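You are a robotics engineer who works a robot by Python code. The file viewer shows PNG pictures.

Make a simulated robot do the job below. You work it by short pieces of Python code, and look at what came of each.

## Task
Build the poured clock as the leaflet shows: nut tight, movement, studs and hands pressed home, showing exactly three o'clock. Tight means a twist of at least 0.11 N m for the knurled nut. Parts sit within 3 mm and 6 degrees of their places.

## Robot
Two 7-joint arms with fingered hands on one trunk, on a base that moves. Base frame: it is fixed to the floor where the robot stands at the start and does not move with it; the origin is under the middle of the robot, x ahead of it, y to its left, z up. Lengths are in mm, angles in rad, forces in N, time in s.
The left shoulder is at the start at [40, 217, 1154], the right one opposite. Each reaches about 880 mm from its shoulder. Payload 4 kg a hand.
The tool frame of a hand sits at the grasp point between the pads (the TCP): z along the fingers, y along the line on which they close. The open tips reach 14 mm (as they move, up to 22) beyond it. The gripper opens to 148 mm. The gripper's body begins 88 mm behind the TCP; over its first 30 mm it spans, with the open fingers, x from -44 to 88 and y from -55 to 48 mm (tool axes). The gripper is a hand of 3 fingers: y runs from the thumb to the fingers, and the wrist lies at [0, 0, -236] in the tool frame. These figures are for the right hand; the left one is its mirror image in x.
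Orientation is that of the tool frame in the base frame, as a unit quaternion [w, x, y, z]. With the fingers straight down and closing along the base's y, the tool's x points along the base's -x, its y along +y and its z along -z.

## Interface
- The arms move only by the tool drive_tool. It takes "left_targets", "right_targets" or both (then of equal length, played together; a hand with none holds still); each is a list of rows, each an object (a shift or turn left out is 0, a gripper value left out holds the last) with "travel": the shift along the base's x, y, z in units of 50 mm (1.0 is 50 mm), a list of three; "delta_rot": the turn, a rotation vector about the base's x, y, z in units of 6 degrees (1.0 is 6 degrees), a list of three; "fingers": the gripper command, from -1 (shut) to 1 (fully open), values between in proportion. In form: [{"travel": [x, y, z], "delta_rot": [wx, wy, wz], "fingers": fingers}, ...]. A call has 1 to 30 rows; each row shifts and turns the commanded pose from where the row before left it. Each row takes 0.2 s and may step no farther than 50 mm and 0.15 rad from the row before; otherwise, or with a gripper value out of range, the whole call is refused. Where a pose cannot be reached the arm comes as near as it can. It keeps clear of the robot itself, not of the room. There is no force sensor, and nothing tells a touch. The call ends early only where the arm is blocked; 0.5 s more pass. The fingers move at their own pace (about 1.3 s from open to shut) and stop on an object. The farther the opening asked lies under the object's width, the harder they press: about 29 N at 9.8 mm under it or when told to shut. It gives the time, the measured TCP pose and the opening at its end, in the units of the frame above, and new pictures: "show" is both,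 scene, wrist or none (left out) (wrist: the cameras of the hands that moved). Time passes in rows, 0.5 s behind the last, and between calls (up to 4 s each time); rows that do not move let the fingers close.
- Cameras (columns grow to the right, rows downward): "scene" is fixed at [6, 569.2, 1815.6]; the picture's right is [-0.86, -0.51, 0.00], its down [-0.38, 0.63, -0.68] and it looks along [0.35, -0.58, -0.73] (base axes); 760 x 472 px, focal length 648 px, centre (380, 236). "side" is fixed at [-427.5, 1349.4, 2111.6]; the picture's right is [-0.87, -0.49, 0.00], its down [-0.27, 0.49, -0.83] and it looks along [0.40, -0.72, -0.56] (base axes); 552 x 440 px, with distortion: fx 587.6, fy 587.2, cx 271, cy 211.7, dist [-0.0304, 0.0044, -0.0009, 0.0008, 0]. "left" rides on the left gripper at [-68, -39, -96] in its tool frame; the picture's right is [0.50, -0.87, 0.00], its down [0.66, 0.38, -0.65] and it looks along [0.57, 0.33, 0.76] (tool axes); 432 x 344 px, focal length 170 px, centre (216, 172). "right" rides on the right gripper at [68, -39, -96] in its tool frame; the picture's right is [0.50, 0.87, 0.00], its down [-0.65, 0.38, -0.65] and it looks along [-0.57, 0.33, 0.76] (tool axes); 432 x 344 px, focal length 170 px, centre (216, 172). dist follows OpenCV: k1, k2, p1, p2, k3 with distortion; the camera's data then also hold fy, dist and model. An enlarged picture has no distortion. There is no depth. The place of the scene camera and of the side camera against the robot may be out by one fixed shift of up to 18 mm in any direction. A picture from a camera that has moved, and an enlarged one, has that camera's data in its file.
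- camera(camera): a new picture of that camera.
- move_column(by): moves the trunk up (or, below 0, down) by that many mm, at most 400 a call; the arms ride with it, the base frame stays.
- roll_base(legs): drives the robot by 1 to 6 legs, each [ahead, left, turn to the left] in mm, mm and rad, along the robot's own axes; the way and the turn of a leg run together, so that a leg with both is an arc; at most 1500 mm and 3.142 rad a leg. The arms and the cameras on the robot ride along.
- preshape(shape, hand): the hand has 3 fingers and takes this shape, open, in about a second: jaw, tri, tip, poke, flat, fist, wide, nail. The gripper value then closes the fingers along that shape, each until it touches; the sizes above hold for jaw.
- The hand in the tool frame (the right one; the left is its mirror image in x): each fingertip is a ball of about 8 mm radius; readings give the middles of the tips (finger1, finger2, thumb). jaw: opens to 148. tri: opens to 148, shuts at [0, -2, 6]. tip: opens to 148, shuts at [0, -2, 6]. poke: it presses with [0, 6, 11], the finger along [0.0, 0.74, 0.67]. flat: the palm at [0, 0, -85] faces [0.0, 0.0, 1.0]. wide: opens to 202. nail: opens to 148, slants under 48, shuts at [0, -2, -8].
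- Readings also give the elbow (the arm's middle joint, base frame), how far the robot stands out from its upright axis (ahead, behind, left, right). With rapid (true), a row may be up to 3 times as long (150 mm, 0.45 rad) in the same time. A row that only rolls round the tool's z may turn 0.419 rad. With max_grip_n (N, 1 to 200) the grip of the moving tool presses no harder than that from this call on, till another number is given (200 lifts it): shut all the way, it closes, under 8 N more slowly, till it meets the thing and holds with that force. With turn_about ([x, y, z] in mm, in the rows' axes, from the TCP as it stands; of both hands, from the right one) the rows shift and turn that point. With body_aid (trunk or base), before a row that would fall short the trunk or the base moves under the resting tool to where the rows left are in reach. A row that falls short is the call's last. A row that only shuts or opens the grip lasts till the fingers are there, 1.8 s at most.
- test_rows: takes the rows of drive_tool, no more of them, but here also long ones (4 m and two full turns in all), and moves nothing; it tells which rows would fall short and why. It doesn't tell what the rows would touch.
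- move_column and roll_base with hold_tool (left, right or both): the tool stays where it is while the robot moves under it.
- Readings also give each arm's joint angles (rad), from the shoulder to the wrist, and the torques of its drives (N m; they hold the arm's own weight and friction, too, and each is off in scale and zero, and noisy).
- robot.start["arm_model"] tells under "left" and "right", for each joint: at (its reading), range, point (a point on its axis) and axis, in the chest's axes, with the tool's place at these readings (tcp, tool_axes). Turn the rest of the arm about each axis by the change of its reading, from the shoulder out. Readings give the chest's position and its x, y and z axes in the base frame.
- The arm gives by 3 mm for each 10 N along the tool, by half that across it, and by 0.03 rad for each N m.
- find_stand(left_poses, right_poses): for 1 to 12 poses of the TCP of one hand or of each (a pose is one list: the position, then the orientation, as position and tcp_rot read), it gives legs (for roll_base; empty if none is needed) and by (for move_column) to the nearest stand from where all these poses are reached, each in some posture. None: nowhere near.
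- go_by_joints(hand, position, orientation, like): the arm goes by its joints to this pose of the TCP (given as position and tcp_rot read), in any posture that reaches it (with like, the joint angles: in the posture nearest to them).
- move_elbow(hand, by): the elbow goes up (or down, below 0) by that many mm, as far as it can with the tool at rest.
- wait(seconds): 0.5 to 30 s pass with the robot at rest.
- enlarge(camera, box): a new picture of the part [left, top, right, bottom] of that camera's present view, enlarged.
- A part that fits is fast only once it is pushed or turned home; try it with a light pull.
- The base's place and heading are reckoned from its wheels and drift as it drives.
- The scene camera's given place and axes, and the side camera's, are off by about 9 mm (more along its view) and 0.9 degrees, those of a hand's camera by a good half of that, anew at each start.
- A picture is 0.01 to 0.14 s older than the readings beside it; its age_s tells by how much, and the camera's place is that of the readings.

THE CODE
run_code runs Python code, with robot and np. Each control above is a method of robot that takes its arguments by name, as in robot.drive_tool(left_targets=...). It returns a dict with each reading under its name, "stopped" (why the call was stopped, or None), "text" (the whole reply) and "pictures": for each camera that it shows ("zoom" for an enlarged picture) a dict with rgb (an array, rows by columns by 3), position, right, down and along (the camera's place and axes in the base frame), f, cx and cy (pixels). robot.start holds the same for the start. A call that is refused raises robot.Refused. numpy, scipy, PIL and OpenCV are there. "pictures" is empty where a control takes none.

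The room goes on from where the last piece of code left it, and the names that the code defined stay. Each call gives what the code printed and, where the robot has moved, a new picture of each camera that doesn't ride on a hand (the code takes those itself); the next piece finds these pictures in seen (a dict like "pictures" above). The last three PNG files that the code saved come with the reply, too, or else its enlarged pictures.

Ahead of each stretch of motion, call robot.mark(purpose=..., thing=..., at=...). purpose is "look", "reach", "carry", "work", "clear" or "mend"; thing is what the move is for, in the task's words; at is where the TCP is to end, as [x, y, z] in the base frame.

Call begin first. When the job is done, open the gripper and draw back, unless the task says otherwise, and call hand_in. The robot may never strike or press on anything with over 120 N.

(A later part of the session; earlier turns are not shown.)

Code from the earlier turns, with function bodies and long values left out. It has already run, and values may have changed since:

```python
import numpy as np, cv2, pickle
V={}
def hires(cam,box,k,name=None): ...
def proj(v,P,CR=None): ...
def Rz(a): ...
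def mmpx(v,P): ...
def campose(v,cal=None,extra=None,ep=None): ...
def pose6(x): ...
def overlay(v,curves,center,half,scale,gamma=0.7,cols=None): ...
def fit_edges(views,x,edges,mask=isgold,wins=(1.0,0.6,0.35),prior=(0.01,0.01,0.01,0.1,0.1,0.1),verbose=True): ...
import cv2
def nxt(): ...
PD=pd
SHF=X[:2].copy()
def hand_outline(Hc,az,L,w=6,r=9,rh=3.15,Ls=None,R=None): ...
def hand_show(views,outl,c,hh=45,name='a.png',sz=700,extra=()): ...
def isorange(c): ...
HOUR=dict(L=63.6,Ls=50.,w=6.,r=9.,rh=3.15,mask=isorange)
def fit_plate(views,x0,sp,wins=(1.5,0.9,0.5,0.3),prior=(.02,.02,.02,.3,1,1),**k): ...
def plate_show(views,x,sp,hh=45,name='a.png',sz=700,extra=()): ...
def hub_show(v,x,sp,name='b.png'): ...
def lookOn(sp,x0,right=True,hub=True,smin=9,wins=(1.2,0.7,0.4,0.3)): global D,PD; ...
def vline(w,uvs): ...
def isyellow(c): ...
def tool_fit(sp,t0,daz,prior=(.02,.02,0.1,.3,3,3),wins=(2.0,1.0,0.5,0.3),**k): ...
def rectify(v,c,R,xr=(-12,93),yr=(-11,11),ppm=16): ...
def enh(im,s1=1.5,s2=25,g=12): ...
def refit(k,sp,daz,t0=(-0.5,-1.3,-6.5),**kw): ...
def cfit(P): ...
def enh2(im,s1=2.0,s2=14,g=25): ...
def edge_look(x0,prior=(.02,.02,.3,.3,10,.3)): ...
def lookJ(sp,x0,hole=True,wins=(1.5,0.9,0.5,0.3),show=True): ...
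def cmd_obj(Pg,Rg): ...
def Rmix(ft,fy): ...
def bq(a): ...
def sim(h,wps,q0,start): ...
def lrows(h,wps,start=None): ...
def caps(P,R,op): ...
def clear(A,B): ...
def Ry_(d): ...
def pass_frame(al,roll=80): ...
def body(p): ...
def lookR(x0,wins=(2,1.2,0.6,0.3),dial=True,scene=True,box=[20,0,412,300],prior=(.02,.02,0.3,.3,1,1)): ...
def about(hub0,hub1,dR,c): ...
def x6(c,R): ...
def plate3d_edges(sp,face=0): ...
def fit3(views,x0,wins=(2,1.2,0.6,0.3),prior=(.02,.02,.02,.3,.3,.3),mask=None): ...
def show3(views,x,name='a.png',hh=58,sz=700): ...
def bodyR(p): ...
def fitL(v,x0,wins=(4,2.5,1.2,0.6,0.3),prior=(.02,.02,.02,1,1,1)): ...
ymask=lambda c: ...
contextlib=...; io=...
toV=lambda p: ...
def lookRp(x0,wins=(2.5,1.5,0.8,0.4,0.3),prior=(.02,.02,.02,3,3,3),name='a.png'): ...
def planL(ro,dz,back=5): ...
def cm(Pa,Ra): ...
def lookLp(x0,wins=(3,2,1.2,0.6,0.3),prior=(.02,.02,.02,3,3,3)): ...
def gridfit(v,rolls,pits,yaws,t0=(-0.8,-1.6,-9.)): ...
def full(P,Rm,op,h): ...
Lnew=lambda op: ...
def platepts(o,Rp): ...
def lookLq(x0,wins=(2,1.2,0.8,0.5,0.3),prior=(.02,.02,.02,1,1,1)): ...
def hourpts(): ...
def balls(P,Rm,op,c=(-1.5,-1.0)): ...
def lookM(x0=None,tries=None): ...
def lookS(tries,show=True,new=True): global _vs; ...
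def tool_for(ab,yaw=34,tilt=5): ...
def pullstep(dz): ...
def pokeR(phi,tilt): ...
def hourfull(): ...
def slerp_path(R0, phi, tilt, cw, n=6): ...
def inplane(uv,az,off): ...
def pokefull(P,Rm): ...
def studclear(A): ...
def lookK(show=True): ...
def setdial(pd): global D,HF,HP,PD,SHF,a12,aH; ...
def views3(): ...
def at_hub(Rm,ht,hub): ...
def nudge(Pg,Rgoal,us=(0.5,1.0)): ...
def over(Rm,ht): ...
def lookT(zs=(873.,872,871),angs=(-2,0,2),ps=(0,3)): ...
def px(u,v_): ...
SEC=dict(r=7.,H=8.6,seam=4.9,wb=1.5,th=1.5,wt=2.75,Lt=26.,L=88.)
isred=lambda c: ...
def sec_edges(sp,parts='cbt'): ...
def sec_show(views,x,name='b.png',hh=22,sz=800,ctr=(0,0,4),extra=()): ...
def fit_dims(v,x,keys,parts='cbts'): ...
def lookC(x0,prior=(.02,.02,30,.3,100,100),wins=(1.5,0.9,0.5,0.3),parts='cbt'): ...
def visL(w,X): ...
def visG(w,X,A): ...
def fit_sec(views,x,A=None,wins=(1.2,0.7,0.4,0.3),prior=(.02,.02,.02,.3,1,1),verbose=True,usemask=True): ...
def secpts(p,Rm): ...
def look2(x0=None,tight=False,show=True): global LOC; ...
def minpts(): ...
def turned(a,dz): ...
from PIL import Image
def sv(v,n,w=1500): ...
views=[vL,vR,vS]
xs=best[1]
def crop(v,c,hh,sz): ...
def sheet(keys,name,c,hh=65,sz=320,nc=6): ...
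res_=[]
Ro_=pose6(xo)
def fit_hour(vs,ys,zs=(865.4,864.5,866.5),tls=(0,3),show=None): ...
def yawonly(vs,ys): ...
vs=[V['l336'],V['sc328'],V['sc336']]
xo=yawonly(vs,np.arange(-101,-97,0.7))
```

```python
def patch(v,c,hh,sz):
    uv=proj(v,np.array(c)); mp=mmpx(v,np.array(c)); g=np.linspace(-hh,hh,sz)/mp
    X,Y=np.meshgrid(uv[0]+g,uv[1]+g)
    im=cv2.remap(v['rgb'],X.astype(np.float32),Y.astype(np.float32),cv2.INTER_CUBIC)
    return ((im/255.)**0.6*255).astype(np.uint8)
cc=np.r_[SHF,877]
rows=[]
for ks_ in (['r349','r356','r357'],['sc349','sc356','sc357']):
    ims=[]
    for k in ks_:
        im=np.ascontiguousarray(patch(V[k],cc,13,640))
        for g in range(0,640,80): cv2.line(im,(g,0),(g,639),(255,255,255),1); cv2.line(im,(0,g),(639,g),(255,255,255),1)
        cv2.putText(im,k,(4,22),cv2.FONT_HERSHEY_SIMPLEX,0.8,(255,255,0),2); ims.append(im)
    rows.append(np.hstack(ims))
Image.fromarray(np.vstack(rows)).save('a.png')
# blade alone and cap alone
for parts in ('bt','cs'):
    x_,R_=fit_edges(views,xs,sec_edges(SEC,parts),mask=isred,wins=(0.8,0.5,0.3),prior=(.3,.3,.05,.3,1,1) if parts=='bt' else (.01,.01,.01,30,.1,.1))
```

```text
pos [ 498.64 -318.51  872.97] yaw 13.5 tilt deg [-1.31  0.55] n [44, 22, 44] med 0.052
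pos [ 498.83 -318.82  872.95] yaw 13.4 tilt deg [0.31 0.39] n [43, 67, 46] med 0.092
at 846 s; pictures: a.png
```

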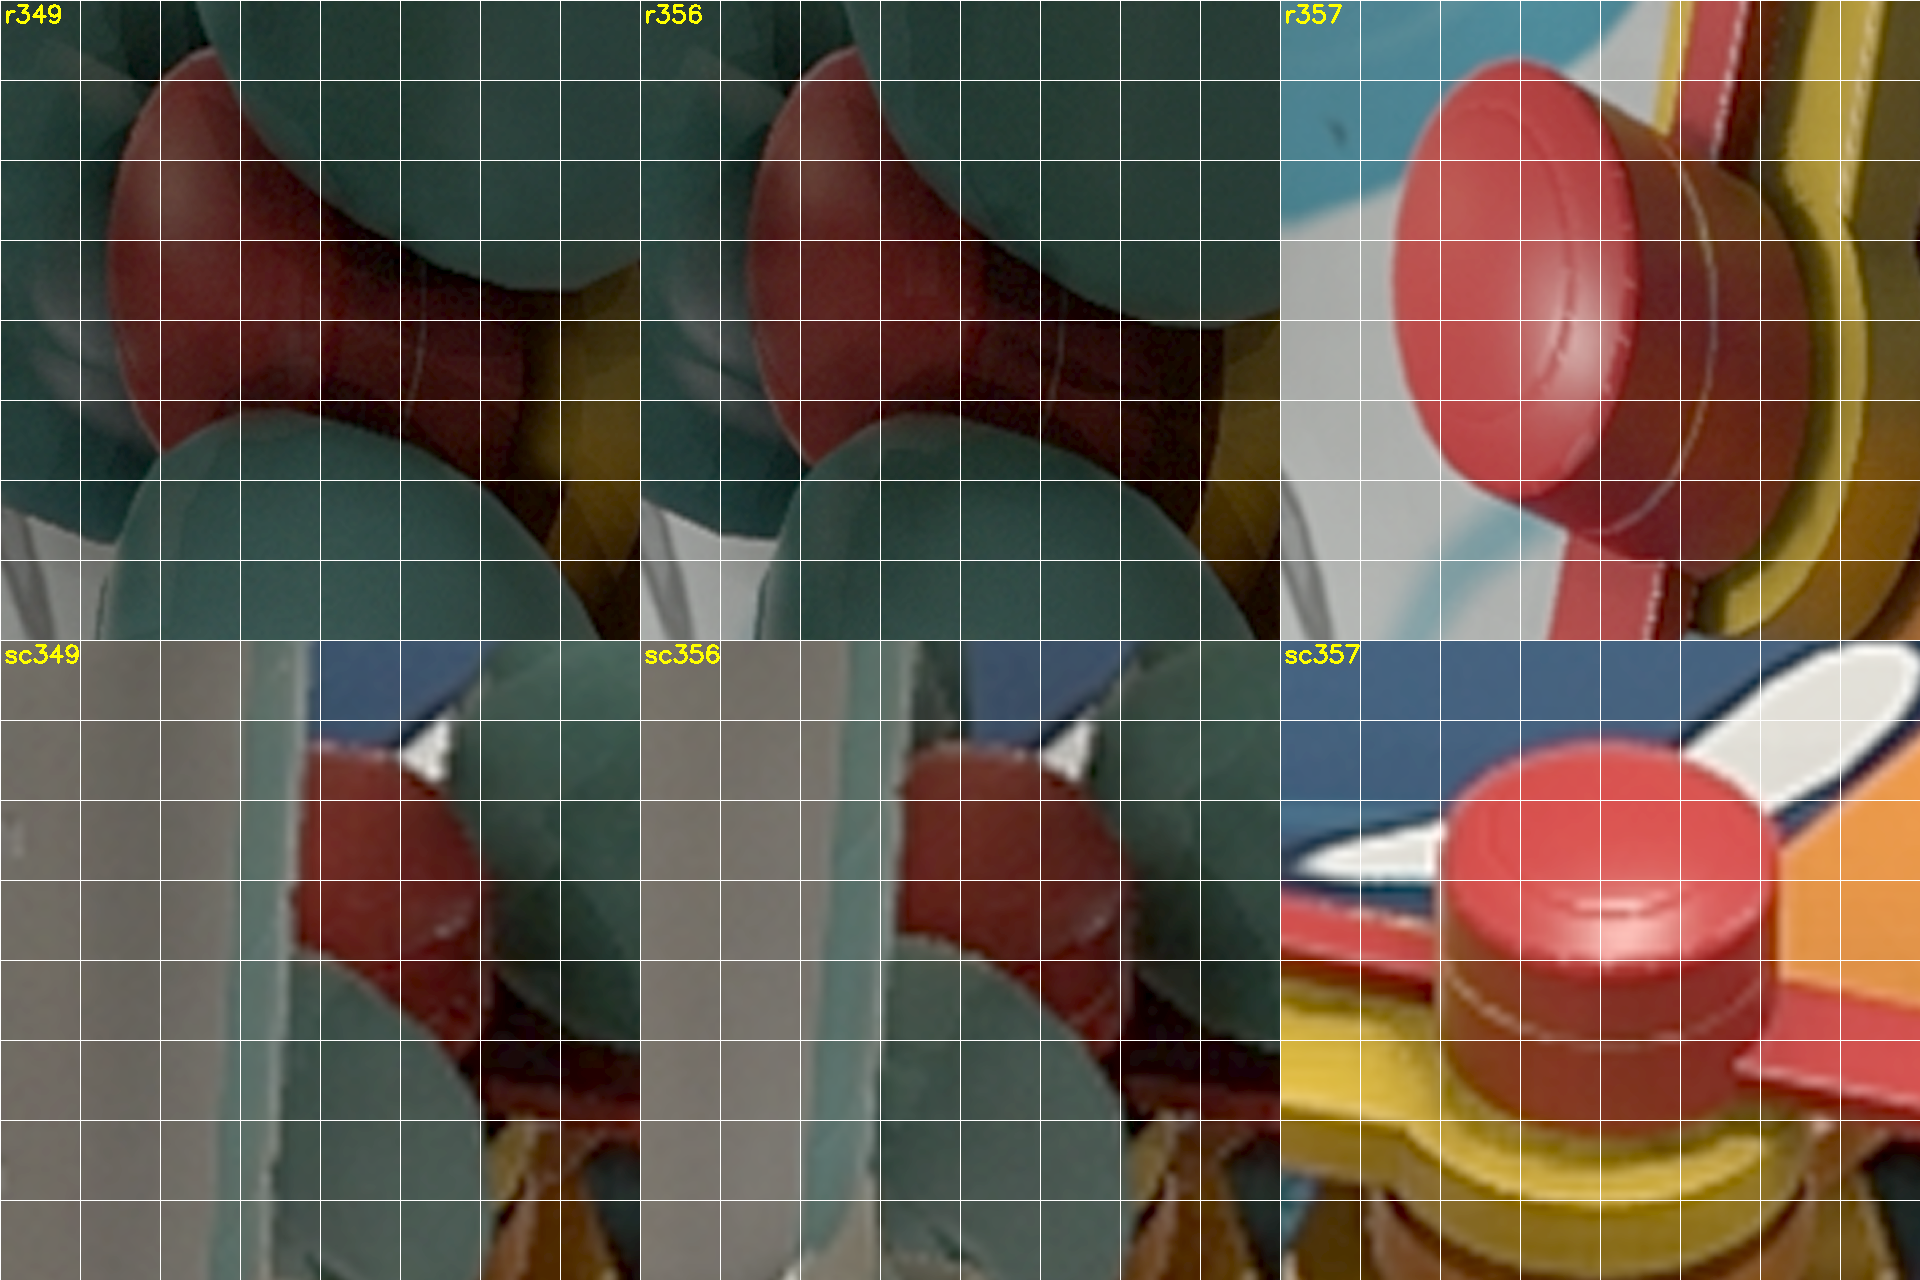

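```python
sheet(['r313','r315','r316','r319','r323','r357'],'a.png',np.r_[SHF+[0,-18],866],hh=42,sz=640,nc=3)
def sheet2(keys,name,c,hh,sz,nc):
    ims=[]
    for k in keys:
        im=np.ascontiguousarray(patch(V[k],c,hh,sz)); cv2.putText(im,k,(4,22),cv2.FONT_HERSHEY_SIMPLEX,0.8,(255,255,0),2)
        for g in range(0,sz,sz//4): cv2.line(im,(0,g),(sz,g),(255,255,255),1)
        ims.append(im)
    while len(ims)%nc: ims.append(np.zeros_like(ims[0]))
    Image.fromarray(np.vstack([np.hstack(ims[i:i+nc]) for i in range(0,len(ims),nc)])).save(name)
tip=np.r_[498.98,-318.2,865.47]+Rz(np.radians(-98.9))[:,0]*58
sheet2(['sc%d'%i for i in (324,325,326,327,328,329,330,331,332,333,336,357)],'b.png',tip,10,320,6)
sheet2(['sc%d'%i for i in (324,325,326,327,328,329,330,331,332,333,336,337)],'c.png',np.r_[SHF,868],18,320,6)
```

```text
at 846 s; pictures: a.png, b.png, c.png
```

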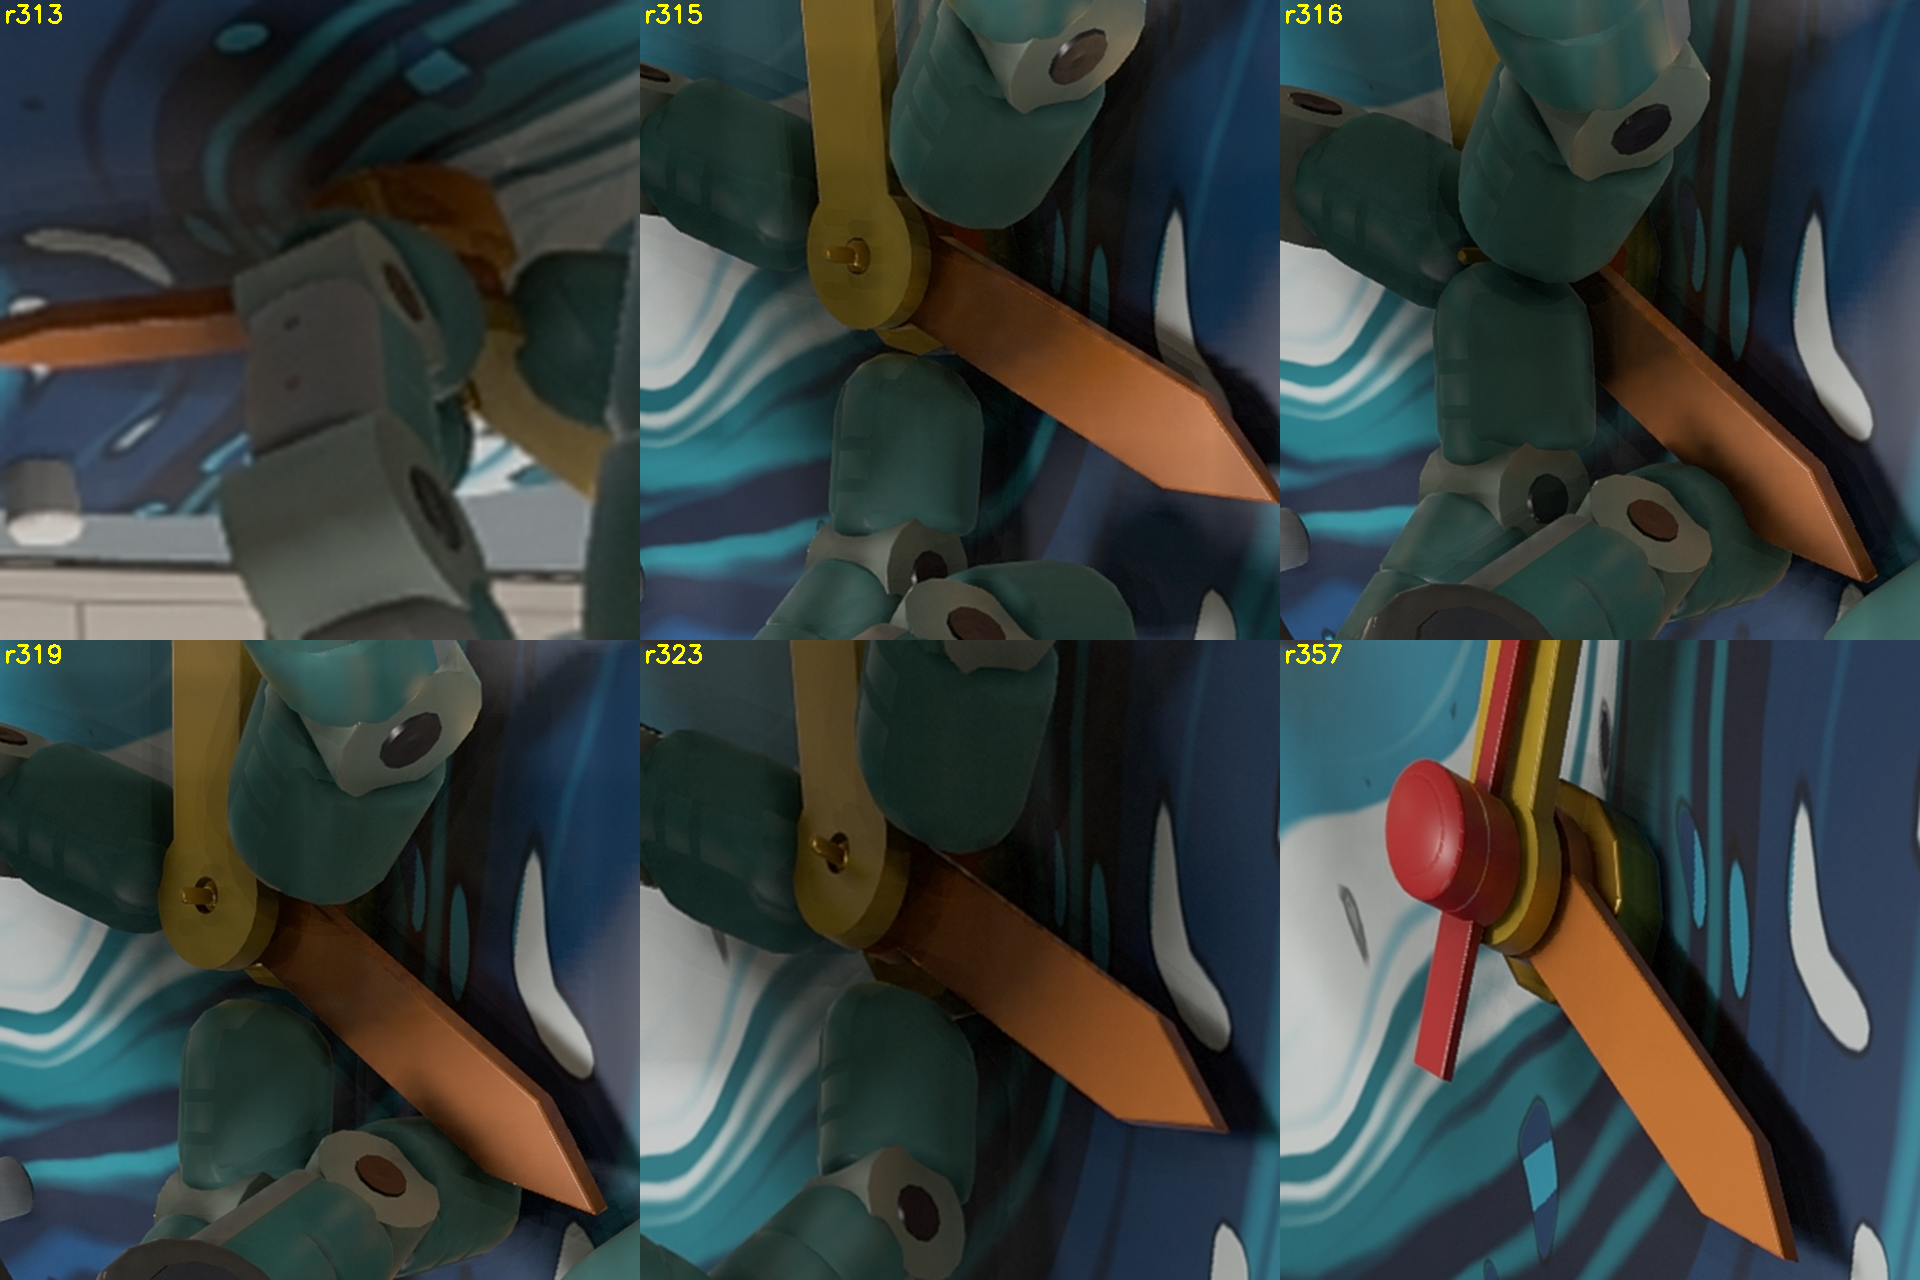

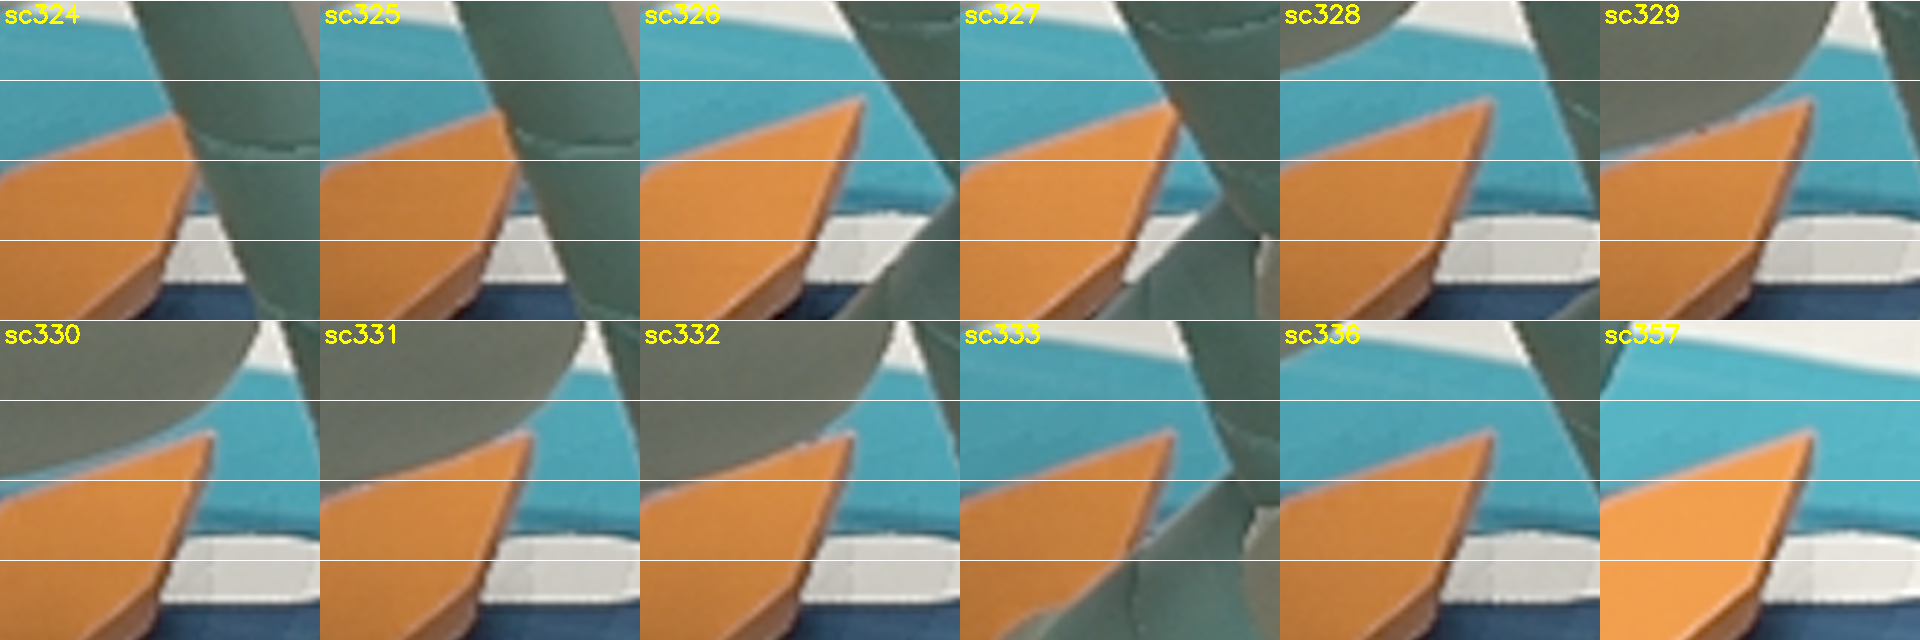

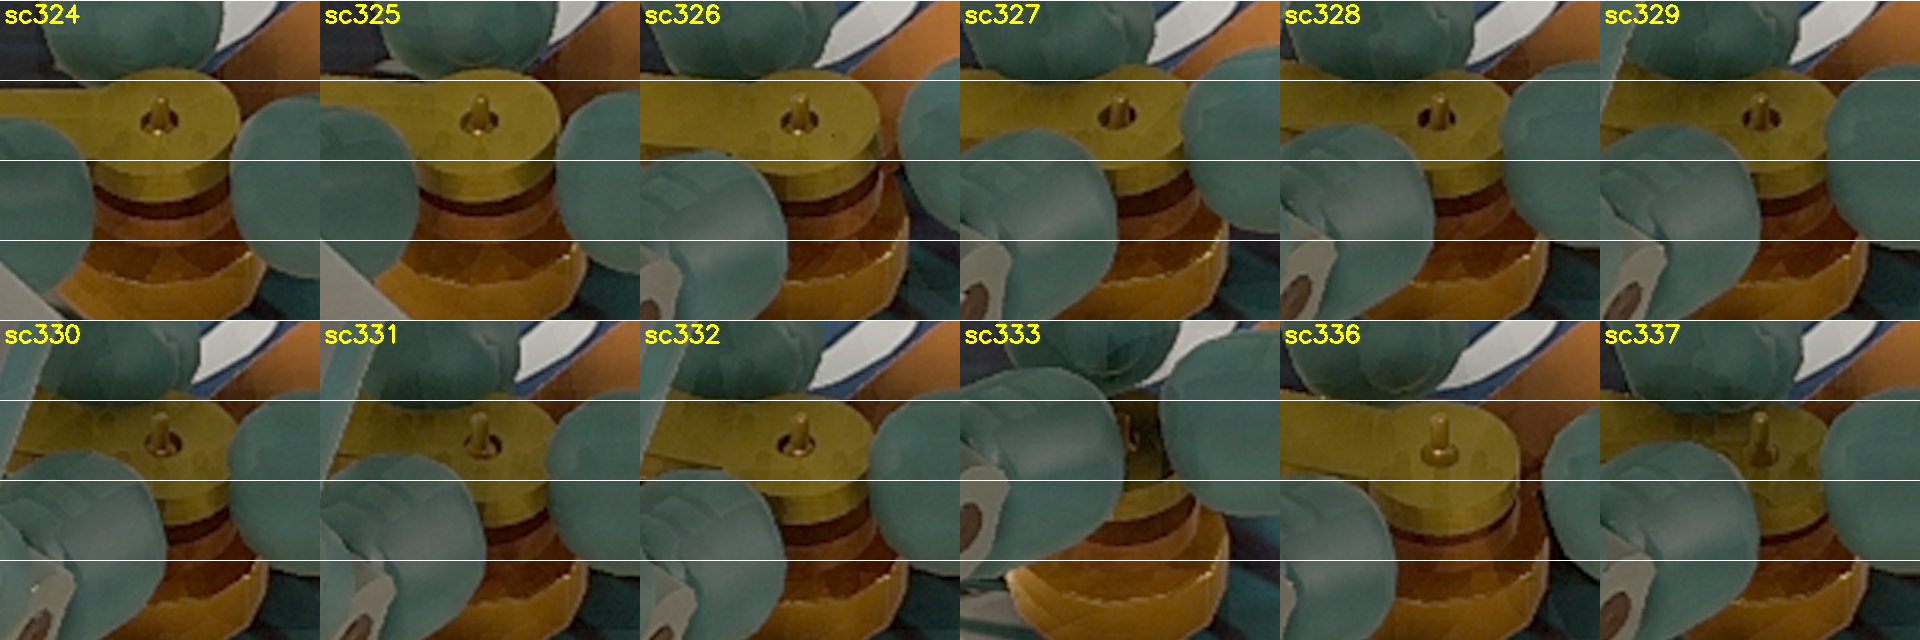

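```python
import time
def cyl(v,c,r,z0,z1):
    C=campose(v)[0]; a=np.arctan2(C[1]-c[1],C[0]-c[0]); d=np.hypot(C[0]-c[0],C[1]-c[1]); t=np.arccos(r/d)
    return [np.array([[c[0]+r*np.cos(a+s_*t),c[1]+r*np.sin(a+s_*t),z] for z in (z0,z1)]) for s_ in(1,-1)]
def ring(c,r,z): a=np.linspace(0,2*np.pi,90); return np.c_[c[0]+r*np.cos(a),c[1]+r*np.sin(a),np.full(90,z)]
cc=np.array([498.98,-318.19]); ims=[]
for v_ in views:
    L=cyl(v_,cc,7,873,881.8)+cyl(v_,cc,9,867.3,871.3)+[ring(cc,9,871.3),ring(cc,7,873),ring(cc,7,881.8)]
    c_=np.r_[cc,874]; h=int(15/mmpx(v_,c_)); ims.append(cv2.resize(overlay(v_,[proj(v_,o) for o in L],proj(v_,c_),h,325/h,gamma=0.6)[0],(650,650)))
Image.fromarray(np.hstack(ims)).save('a.png')
ims=[]
for v_ in (V['l356'],V['r356'],V['sc356']):
    L=cyl(v_,cc,7,873,881.8)+cyl(v_,cc,9,867.3,871.3)+[ring(cc,9,871.3),ring(cc,7,873),ring(cc,7,881.8)]
    c_=np.r_[cc,874]; h=int(15/mmpx(v_,c_)); ims.append(cv2.resize(overlay(v_,[proj(v_,o) for o in L],proj(v_,c_),h,325/h,gamma=0.6)[0],(650,650)))
Image.fromarray(np.hstack(ims)).save('b.png')
s2=hires('scene',[75,20,285,240],6,'leaf%d'%nxt()); sv(s2,'c.png',1300)
```

```text
at 846 s; pictures: a.png, b.png, c.png
```

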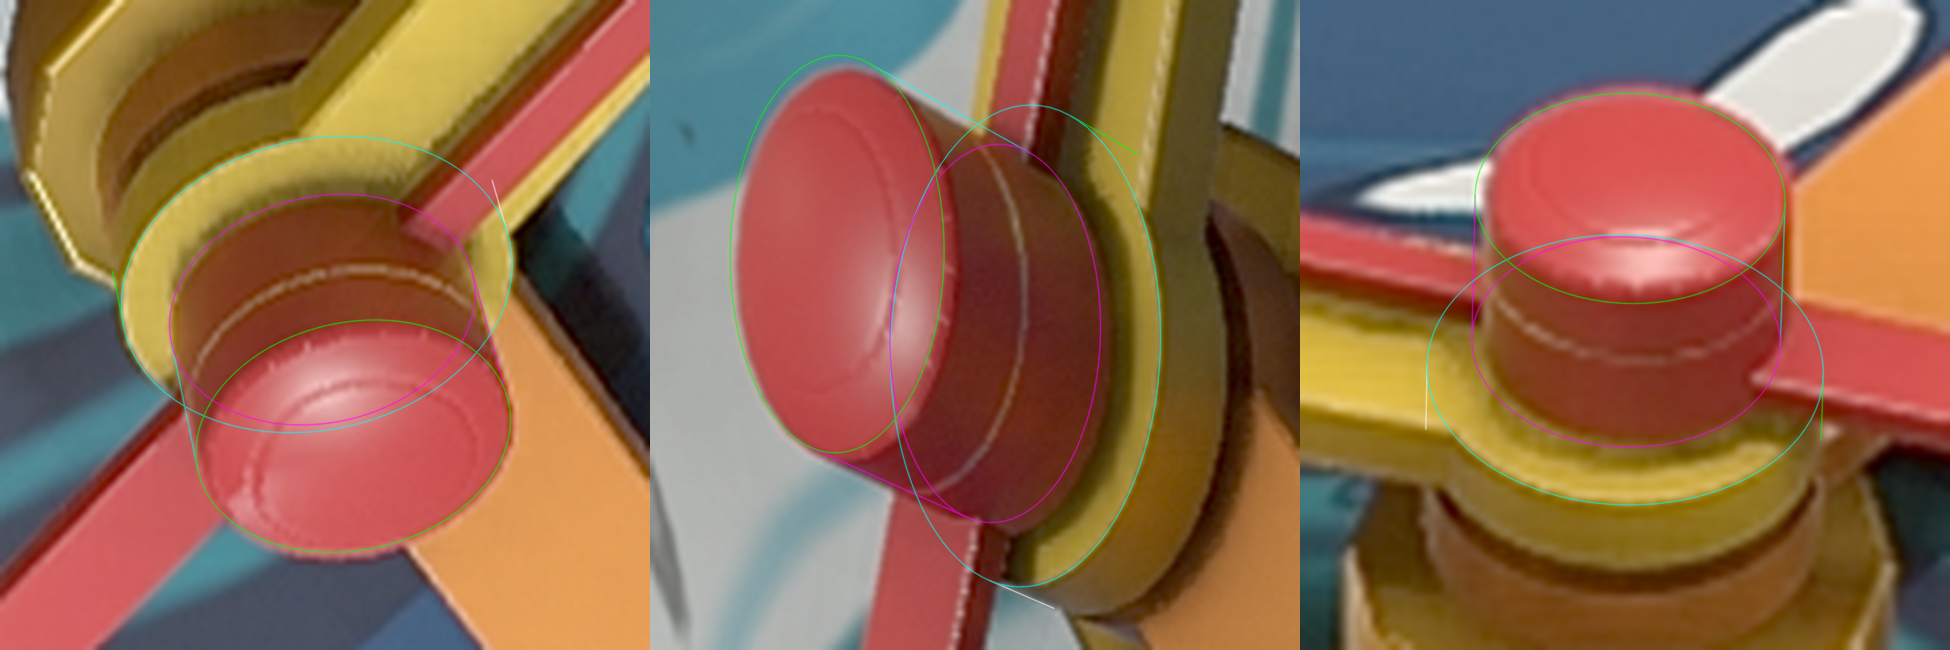

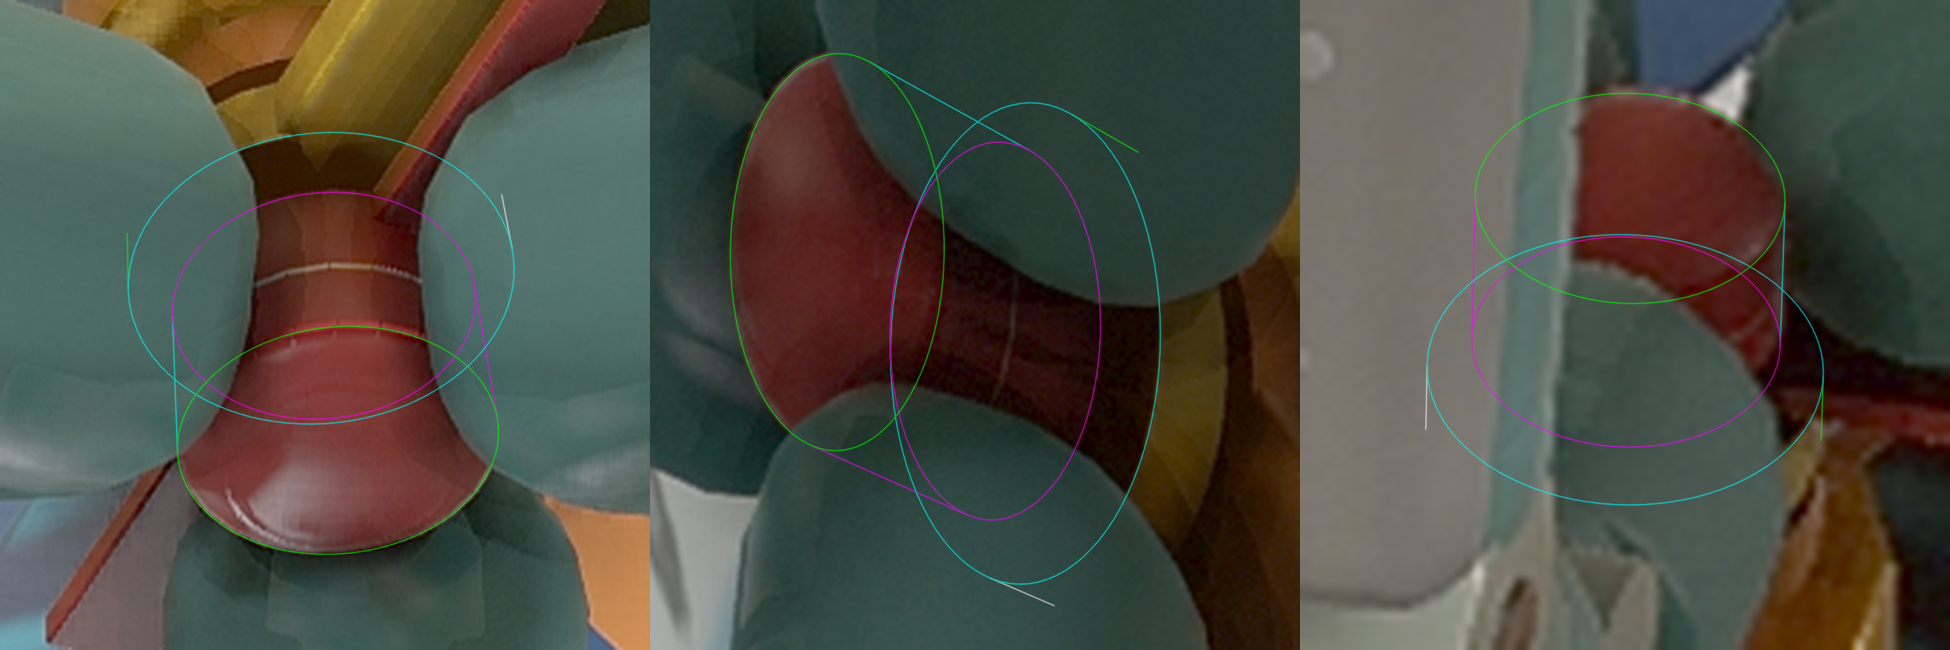

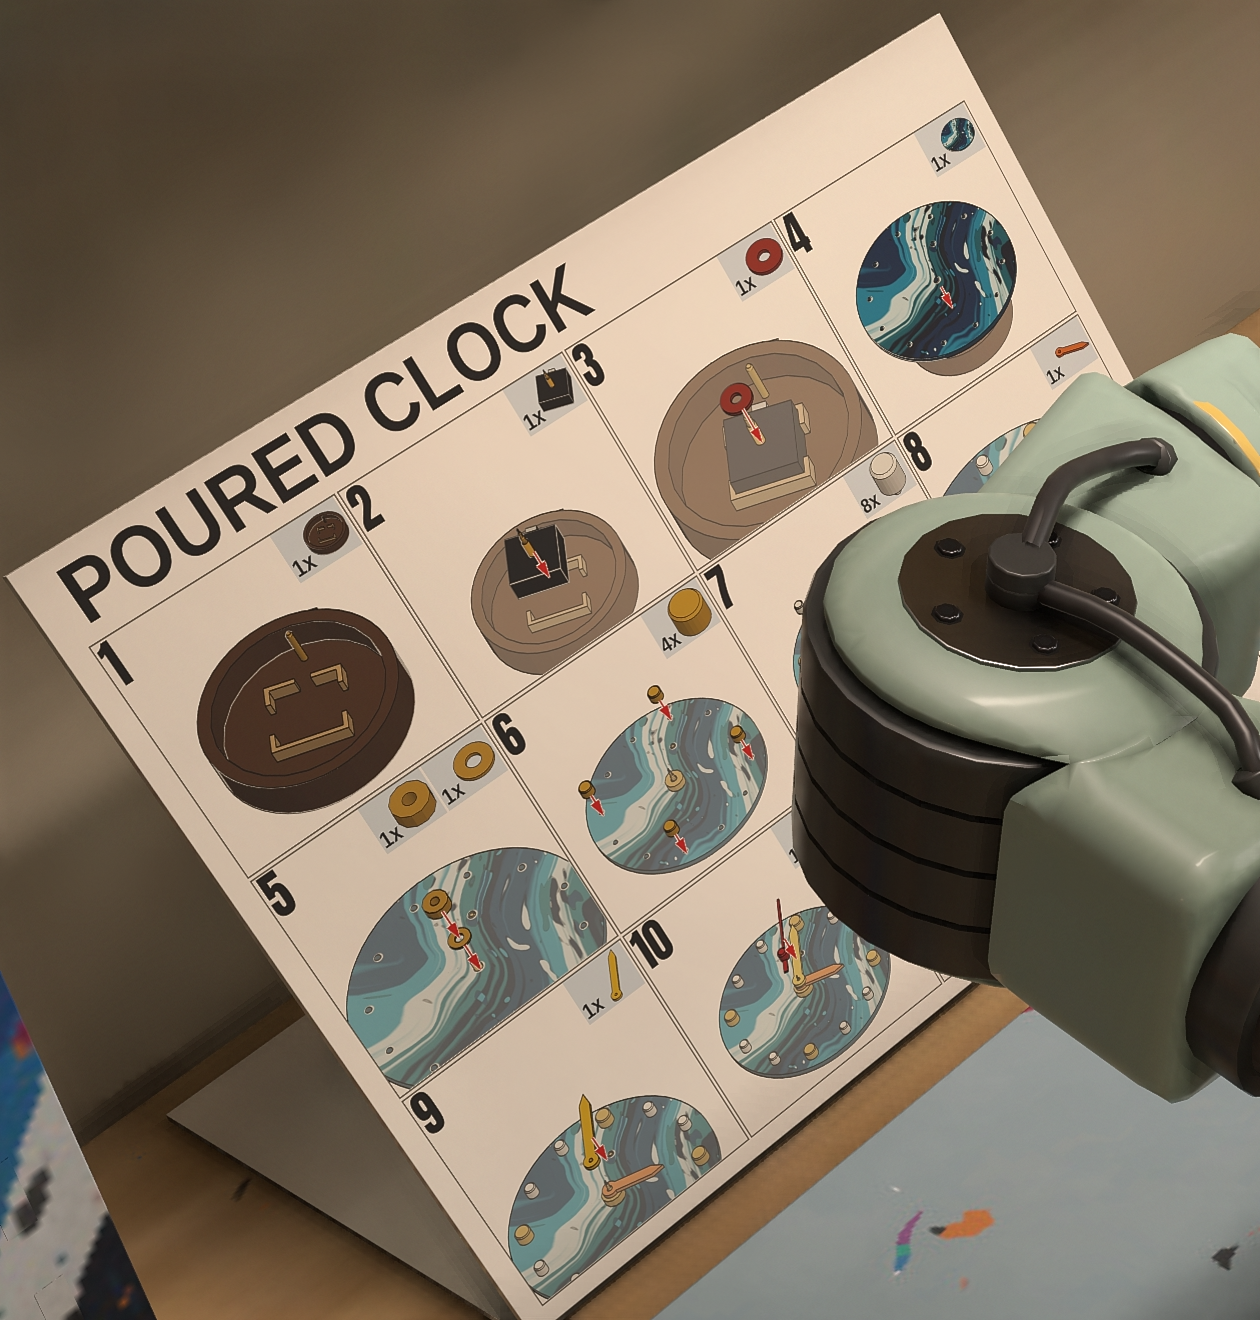

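```python
import linecache
print(look2.__code__.co_filename)
kk=[k for k in linecache.cache if not k.startswith('/')]
print(len(kk),kk[:3],kk[-3:])
src={k:''.join(linecache.cache[k][2]) for k in kk if len(linecache.cache[k])>2}
for j,k in enumerate(kk):
    t=src.get(k,'')
    if 'robot.mark' in t and j>len(kk)-175:
        m=[l for l in t.splitlines() if 'robot.mark' in l][0]
        print(j,k,len(t),m.strip()[:110])
```

```text
code429
461 ['code0', 'code1', 'code2'] ['code458', 'code459', 'code460']
288 code288 706 robot.mark(purpose='carry',thing='yellow minute hand',at=[float(q) for q in P1])
292 code292 1054 robot.mark(purpose='carry',thing='yellow minute hand',at=[float(q) for q in m['P']+[0,0,-9]])
297 code297 503 robot.mark(purpose='reach',thing='yellow minute hand (regrip higher for the press)',at=[float(q) for q in m['P
298 code298 821 robot.mark(purpose='work',thing='yellow minute hand (level, turn to 12, press home)',at=[float(q) for q in t[-
302 code302 539 robot.mark(purpose='work',thing='yellow minute hand (light pull)',at=[float(q) for q in CMD['left']['P']+[0,0,
303 code303 418 robot.mark(purpose='work',thing='yellow minute hand (lift clear, press home again)',at=[float(q) for q in m['P
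308 code308 547 robot.mark(purpose='work',thing='yellow minute hand (light pull)',at=[float(q) for q in CMD['left']['P']+[0,0,
309 code309 371 robot.mark(purpose='work',thing='yellow minute hand (lift fully clear, press home again)',at=[float(q) for q i
312 code312 699 robot.mark(purpose='work',thing='yellow minute hand (press home, light pull)',at=[float(q) for q in CMD['left'
318 code318 339 robot.mark(purpose='mend',thing='yellow minute hand (does not catch; turn it over)',at=[float(q) for q in CMD[
321 code321 959 robot.mark(purpose='mend',thing='yellow minute hand (right hand to its blade, left hand to wait)',at=[float(q)
322 code322 373 robot.mark(purpose='mend',thing='yellow minute hand (grip its blade)',at=[float(q) for q in t[-1]['P']])
326 code326 472 robot.mark(purpose='mend',thing='yellow minute hand (lift off, turn over)',at=[float(q) for q in CMD['right'][
328 code328 1372 robot.mark(purpose='mend',thing='yellow minute hand (turn over, hand to hand)',at=[float(q) for q in PR])
330 code330 856 robot.mark(purpose='reach',thing='yellow minute hand (hub, from its other side)',at=[float(q) for q in m['P']]
332 code332 757 robot.mark(purpose='clear',thing='yellow minute hand (right hand lets go)',at=[float(q) for q in CMD['right'][
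337 code337 1058 robot.mark(purpose='mend',thing='yellow minute hand (twisted in the left fingers; right takes the blade again)
343 code343 1265 robot.mark(purpose='mend',thing='yellow minute hand (left takes the hub again, deeper)',at=[float(q) for q in 
346 code346 409 robot.mark(purpose='clear',thing='yellow minute hand (right hand lets go)',at=[float(q) for q in CMD['right'][
355 code355 1217 robot.mark(purpose='mend',thing='minute hand',at=(Pg+dR_).tolist())
363 code363 1137 robot.mark(purpose='mend',thing='minute hand',at=(Pg+dL_).tolist())
367 code367 302 robot.mark(purpose='clear',thing='minute hand',at=(CMD['right']['P']-zR*30).tolist())
369 code369 466 robot.mark(purpose='clear',thing='minute hand',at=Prest.tolist())
370 code370 497 robot.mark(purpose='carry',thing='minute hand',at=g['P'].tolist())
371 code371 380 robot.mark(purpose='carry',thing='minute hand',at=(g['P']-[0,0,8]).tolist())
377 code377 1180 robot.mark(purpose='work',thing='minute hand',at=CMD['left']['P'].tolist())
379 code379 462 robot.mark(purpose='reach',thing='minute hand',at=(Pg+dL_).tolist())
384 code384 530 robot.mark(purpose='work',thing='minute hand',at=g['P'].tolist())
386 code386 958 robot.mark(purpose='mend',thing='minute hand',at=(Pg+dL_).tolist())
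393 code393 505 robot.mark(purpose='mend',thing='dial',at=[489,-365,856])
398 code398 1314 robot.mark(purpose='mend',thing='minute hand',at=PK.tolist())
402 code402 581 robot.mark(purpose='clear',thing='dial',at=PR2.tolist())
405 code405 741 robot.mark(purpose='mend',thing='minute hand',at=ws[-1]['P'].tolist())
409 code409 565 robot.mark(purpose='work',thing='minute hand',at=(g['P']-[0,0,2]).tolist())
414 code414 822 robot.mark(purpose='reach',thing='minute hand',at=ws[-1]['P'].tolist())
415 code415 1358 robot.mark(purpose='work',thing='minute hand',at=(c['P']-[0,0,9]).tolist())
422 code422 861 robot.mark(purpose='clear',thing='minute hand',at=(c['P']+[0,0,14]).tolist())
425 code425 415 c=CMD['left']; robot.mark(purpose='carry',thing='second hand',at=np.r_[SHF,871].tolist())
433 code433 283 robot.mark(purpose='work',thing='second hand',at=(c['P']-[0,0,5]).tolist())
438 code438 275 robot.mark(purpose='work',thing='second hand',at=(P0+[0,0,4.6]).tolist())
439 code439 197 robot.mark(purpose='work',thing='second hand',at=(P0+[0,0,5.8]).tolist())
441 code441 485 robot.mark(purpose='mend',thing='second hand',at=c['P'].tolist())
442 code442 444 robot.mark(purpose='mend',thing='second hand',at=c['P'].tolist())
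443 code443 403 robot.mark(purpose='mend',thing='second hand',at=c['P'].tolist())
444 code444 314 robot.mark(purpose='work',thing='second hand',at=goal.tolist())
446 code446 659 robot.mark(purpose='work',thing='second hand',at=wps[-1]['P'].tolist())
447 code447 343 robot.mark(purpose='work',thing='second hand',at=(Pn+[0,0,1.5]).tolist())
448 code448 867 robot.mark(purpose='clear',thing='second hand',at=PE.tolist())
460 code460 411 if 'robot.mark' in t and j>len(kk)-175:
at 846 s; pictures: none, as the robot has not moved
```

```python
import re
for j in range(255,293):
    t=src['code%d'%j]
    m=[l for l in t.splitlines() if 'robot.mark' in l]
    print(j,(m[0][:100] if m else ''),'|',t[:110].replace('\n',' ; '))
print([k for k in V if re.fullmatch(r'[lr]\d+',k) and 195<=int(k[1:])<=262])
```

```text
255  |  ; SH_T=Rt.T@(xh[:3]-Pt); RH_T=Rt.T@Rh ; drive('left',[rel('left',(0,0,z),op=0) for z in(-2,-3.8)]); print(S['t'],
256  |  ; drive('left',[rel('left',(0,0,z),op=0) for z in(1.8,3.6)]); print(S['t'],S['left_opening'],S['left_fingertips
257  |  ; XH=xh.copy() ; sc=quick('scene',[0,0,760,472]); sd=quick('side',[0,0,552,440]) ; print('leaflet foot',onz(sc,np.a
258  |  ; print('foot',onz(sd,np.array([353,868.])/2,0)) ; l2=V['l205']; c_=vline(l2,[np.array([40,520.])*4/3,np.array([1
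259 robot.mark(purpose='reach',thing='yellow minute hand',at=[P1[0],P1[1],811]) |  ; def isyellow(c): c=np.asarray(c,float); return (c[...,0]>2.0*c[...,2])&(c[...,1]>1.6*c[...,2])&(c[...,1]>0.6*
260  |  ; e=Rt.T@(xm[:3]-Pt); d=0.8*(Rt@np.r_[(e-SGL)[:2],0]) ; r=go(left=traj('left',[rel('left',(d[0],d[1],-4)),rel('le
261  |  ; import inspect ; for f in [rel,traj,go,play,drive,grip,hop,force,move_obj,true_tcp,lookL,lookOn,tool_fit,fit_pl
262  |  ; SH_T=Rt.T@(x[:3]-Pt); RH_T=Rt.T@R ; LOFF=np.array([0.3,-1.3,0.4]) ; daz=np.degrees(x[3])-yaw_of(Rt); print('daz',
263 robot.mark(purpose='carry',thing='yellow minute hand',at=[float(q) for q in P1]) |  ; R1=down(np.degrees(PD[3])-daz); P1=np.r_[SHF,ZT+9]-R1@SH_T+LOFF; print(P1) ; c=CMD['left']; P0=c['P']; u=np.r_[
264  |  ; s=hires('scene',[150,225,260,315],6,'scm') ; print(proj(s,np.array([684.6,108.1,818]))) ; Image.fromarray(s['rgb'
265  |  ; names=[k for k in globals() if isinstance(globals()[k],dict) and any(str(q).startswith('l21') for q in global
266  |  ; ims=[] ; for k in ['l214','l216','l217']: ;     im=V[k]['rgb']; print(k,im.shape); ims.append(cv2.resize(im,(900,
267  |  ; def rectify(v,c,R,xr=(-12,93),yr=(-11,11),ppm=16): ;     xs=np.arange(xr[0],xr[1],1/ppm); ys=np.arange(yr[1],yr
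268  |  ; print([k for k in S.keys()]) ; for h in ['left','right']: ;     P=np.array(S[h+'_position']); q=S[h+'_tcp_rot']; 
269  |  ; ks=[k for k in V if k[0]=='l' and k[1:].isdigit() and 200<=int(k[1:])<=217]; print(ks) ; ims=[] ; for k in ks: ;   
270  |  ; for f_ in [_play,torows,plate_edges,fit_edges,pose6,hand_outline,hires]: ;     try: print(inspect.getsource(f_)
271  |  ; def refit(k,sp,daz,t0=(-0.5,-1.3,-6.5),**kw): ;     v=V[k] ;     if 'ep' not in v: v['ep']=CUR_EP; v['e']=np.zero
272  |  ; def refit(k,sp,daz,t0=(-0.5,-1.3,-6.5),**kw): ;     v=V[k] ;     if 'ep' not in v: v['ep']=CUR_EP; v['e']=np.zero
273  |  ; for r_ in LOG[-16:]: ;     print(r_['t'],r_['left_position'],r_['left_opening'],r_['left_fingertips']) ; print(in
274  |  ; s=V['scm']; az=np.radians(-7.2) ; x0=np.r_[661.9,62.4,823.3,az+np.radians(2.3),-np.pi/2*np.cos(az),-np.pi/2*np.
275  |  ; st=V['stand'] ; top=np.array([(80,215),(100,158),(170,97),(265,73),(345,88),(405,135),(428,195),(412,255),(350,
276 robot.mark(purpose='mend',thing='yellow minute hand (dropped, standing on its edge)',at=[float(q) fo |  ; STC=np.array([535.2,12.4]); STR=54.8; STZ=858.6 ; AZE=-6.94; pE,qE=np.array([np.cos(np.radians(AZE)),np.sin(np.
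277  |  ; print(v['rgb'].shape) ; x0=xe.copy(); x0[:3]=xe[:3]-4*qE ; uv=proj(v,np.array([x0[:3],x0[:3]+89*pE])); print(uv) ; 
278  |  ; VE=v ; def crop(v,c,h,k): ;     c=np.round(c).astype(int); cr=v['rgb'][c[1]-h:c[1]+h,c[0]-h:c[0]+h]; return cv2.r
279  |  ; x214,R214=refit('l214',MINU,-30,t0=(-0.5,-1.3,8.5)) ; def enh2(im,s1=2.0,s2=14,g=25): ;     L=np.log(im.astype(np
280 robot.mark(purpose='mend',thing='yellow minute hand (pinch its blade)',at=[float(q) for q in t[-1][' |  ; d=-2.45*qE+[0,0,-28.6] ; c=CMD['left'] ; t=traj('left',[dict(P=c['P']+np.r_[d[:2],-12],v=12),dict(P=c['P']+d,v=7)
281  |  ; grip('left',0,n=5); print(S['left_opening'],S['left_fingertips']) ; drive('left',[rel('left',(0,0,5),op=0),rel(
282 robot.mark(purpose='mend',thing='yellow minute hand (to the stand, hub overhanging, for a deeper gri |  ; sc=seen['scene']; s0=hires('scene',[250,280,420,420],2) ; print('mat near edge',onz(s0,((297-250)*2,(402-280)*2
283  |  ; pts=np.array([(168,200),(201,75),(258,3),(712,108),(768,245),(772,300),(756,398),(248,436),(188,332),(415,548
284  |  ; drive('left',[rel('left',(0,0,-2.8),op=0)]) ; grip('left',40) ; c=CMD['left']; P0=c['P'] ; R2=down(AZS+30); hubF=np
285 robot.mark(purpose='reach',thing='yellow minute hand',at=[float(q) for q in t[-1]['P']]) |  ; Pt,Rt=true_tcp(v) ; x,R=fit_plate([v],np.r_[hubF,np.radians(AZS),0,0],MINU,wins=(3,2,1.0,0.5,0.3),prior=(.02,.0
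286  |  ; grip('left',0,n=5); print(S['left_opening'],S['left_fingertips']) ; drive('left',[rel('left',(0,0,4),op=0),rel(
287  |  ; k=[k for k in V if V[k] is v][0] ; x,R=refit(k,MINU,-35.5,t0=(-0.8,-1.6,-9.8)) ; plate_show([v],x,MINU,hh=55,sz=9
288 robot.mark(purpose='carry',thing='yellow minute hand',at=[float(q) for q in P1]) |  ; Pt,Rt=true_tcp(v); SH_T=Rt.T@(x[:3]-Pt); RH_T=Rt.T@R ; R1=Rz(PD[3])@RH_T.T; R1=ortho(R1@Rt.T@CMD['left']['R']);
289  |  ; import linecache,re ; for kf,ent in linecache.cache.items(): ;     if str(kf).startswith('code'): ;         try: ;   
290  |  ; RR={'dc':(4.63,6.06),'dp':(3.73,5.14)} ; x,R,Pt,Rt=lookL(MINU,SH_T,RH_T,wins=(2,1.2,0.7,0.4,0.3)) ; vL=V[[k for k
291  |  ; vR=V['r227']; vL=V['l227'] ; tipuv=None ; xj,Rj=fit_plate([vL,vR],x+[-1.0,-0.3,-1.3,0,0,0],MINU,wins=(1.0,0.6,0.4
292 robot.mark(purpose='carry',thing='yellow minute hand',at=[float(q) for q in m['P']+[0,0,-9]]) |  ; def lookJ(sp,x0,hole=True,wins=(1.5,0.9,0.5,0.3),show=True): ;     """left + scene views fitted together""" ;    
['r195', 'r196', 'r198', 'r199', 'r200', 'r201', 'r202', 'r203', 'r204', 'r205', 'l205', 'r206', 'l207', 'l208', 'l209', 'l206', 'r207', 'r208', 'l210', 'r210', 'l211', 'r211', 'l212', 'r212', 'l213', 'r213', 'l214', 'l216', 'l217', 'l218', 'r218', 'l219', 'l220', 'l221', 'l222', 'l223', 'l224', 'l225', 'l226', 'l227', 'r227', 'l228', 'l229', 'l230', 'r231', 'l232', 'r232', 'l233', 'l234', 'l235', 'l236', 'r237', 'l238', 'l239', 'l240', 'l241', 'l242', 'l243', 'r244', 'l245', 'r246', 'l247', 'l248', 'l249', 'l250', 'l251', 'l252', 'l253', 'l254', 'r255', 'r256', 'r257', 'l258', 'r259', 'r260', 'l261', 'r261', 'l262', 'r262']
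at 846 s; pictures: none, as the robot has not moved
```

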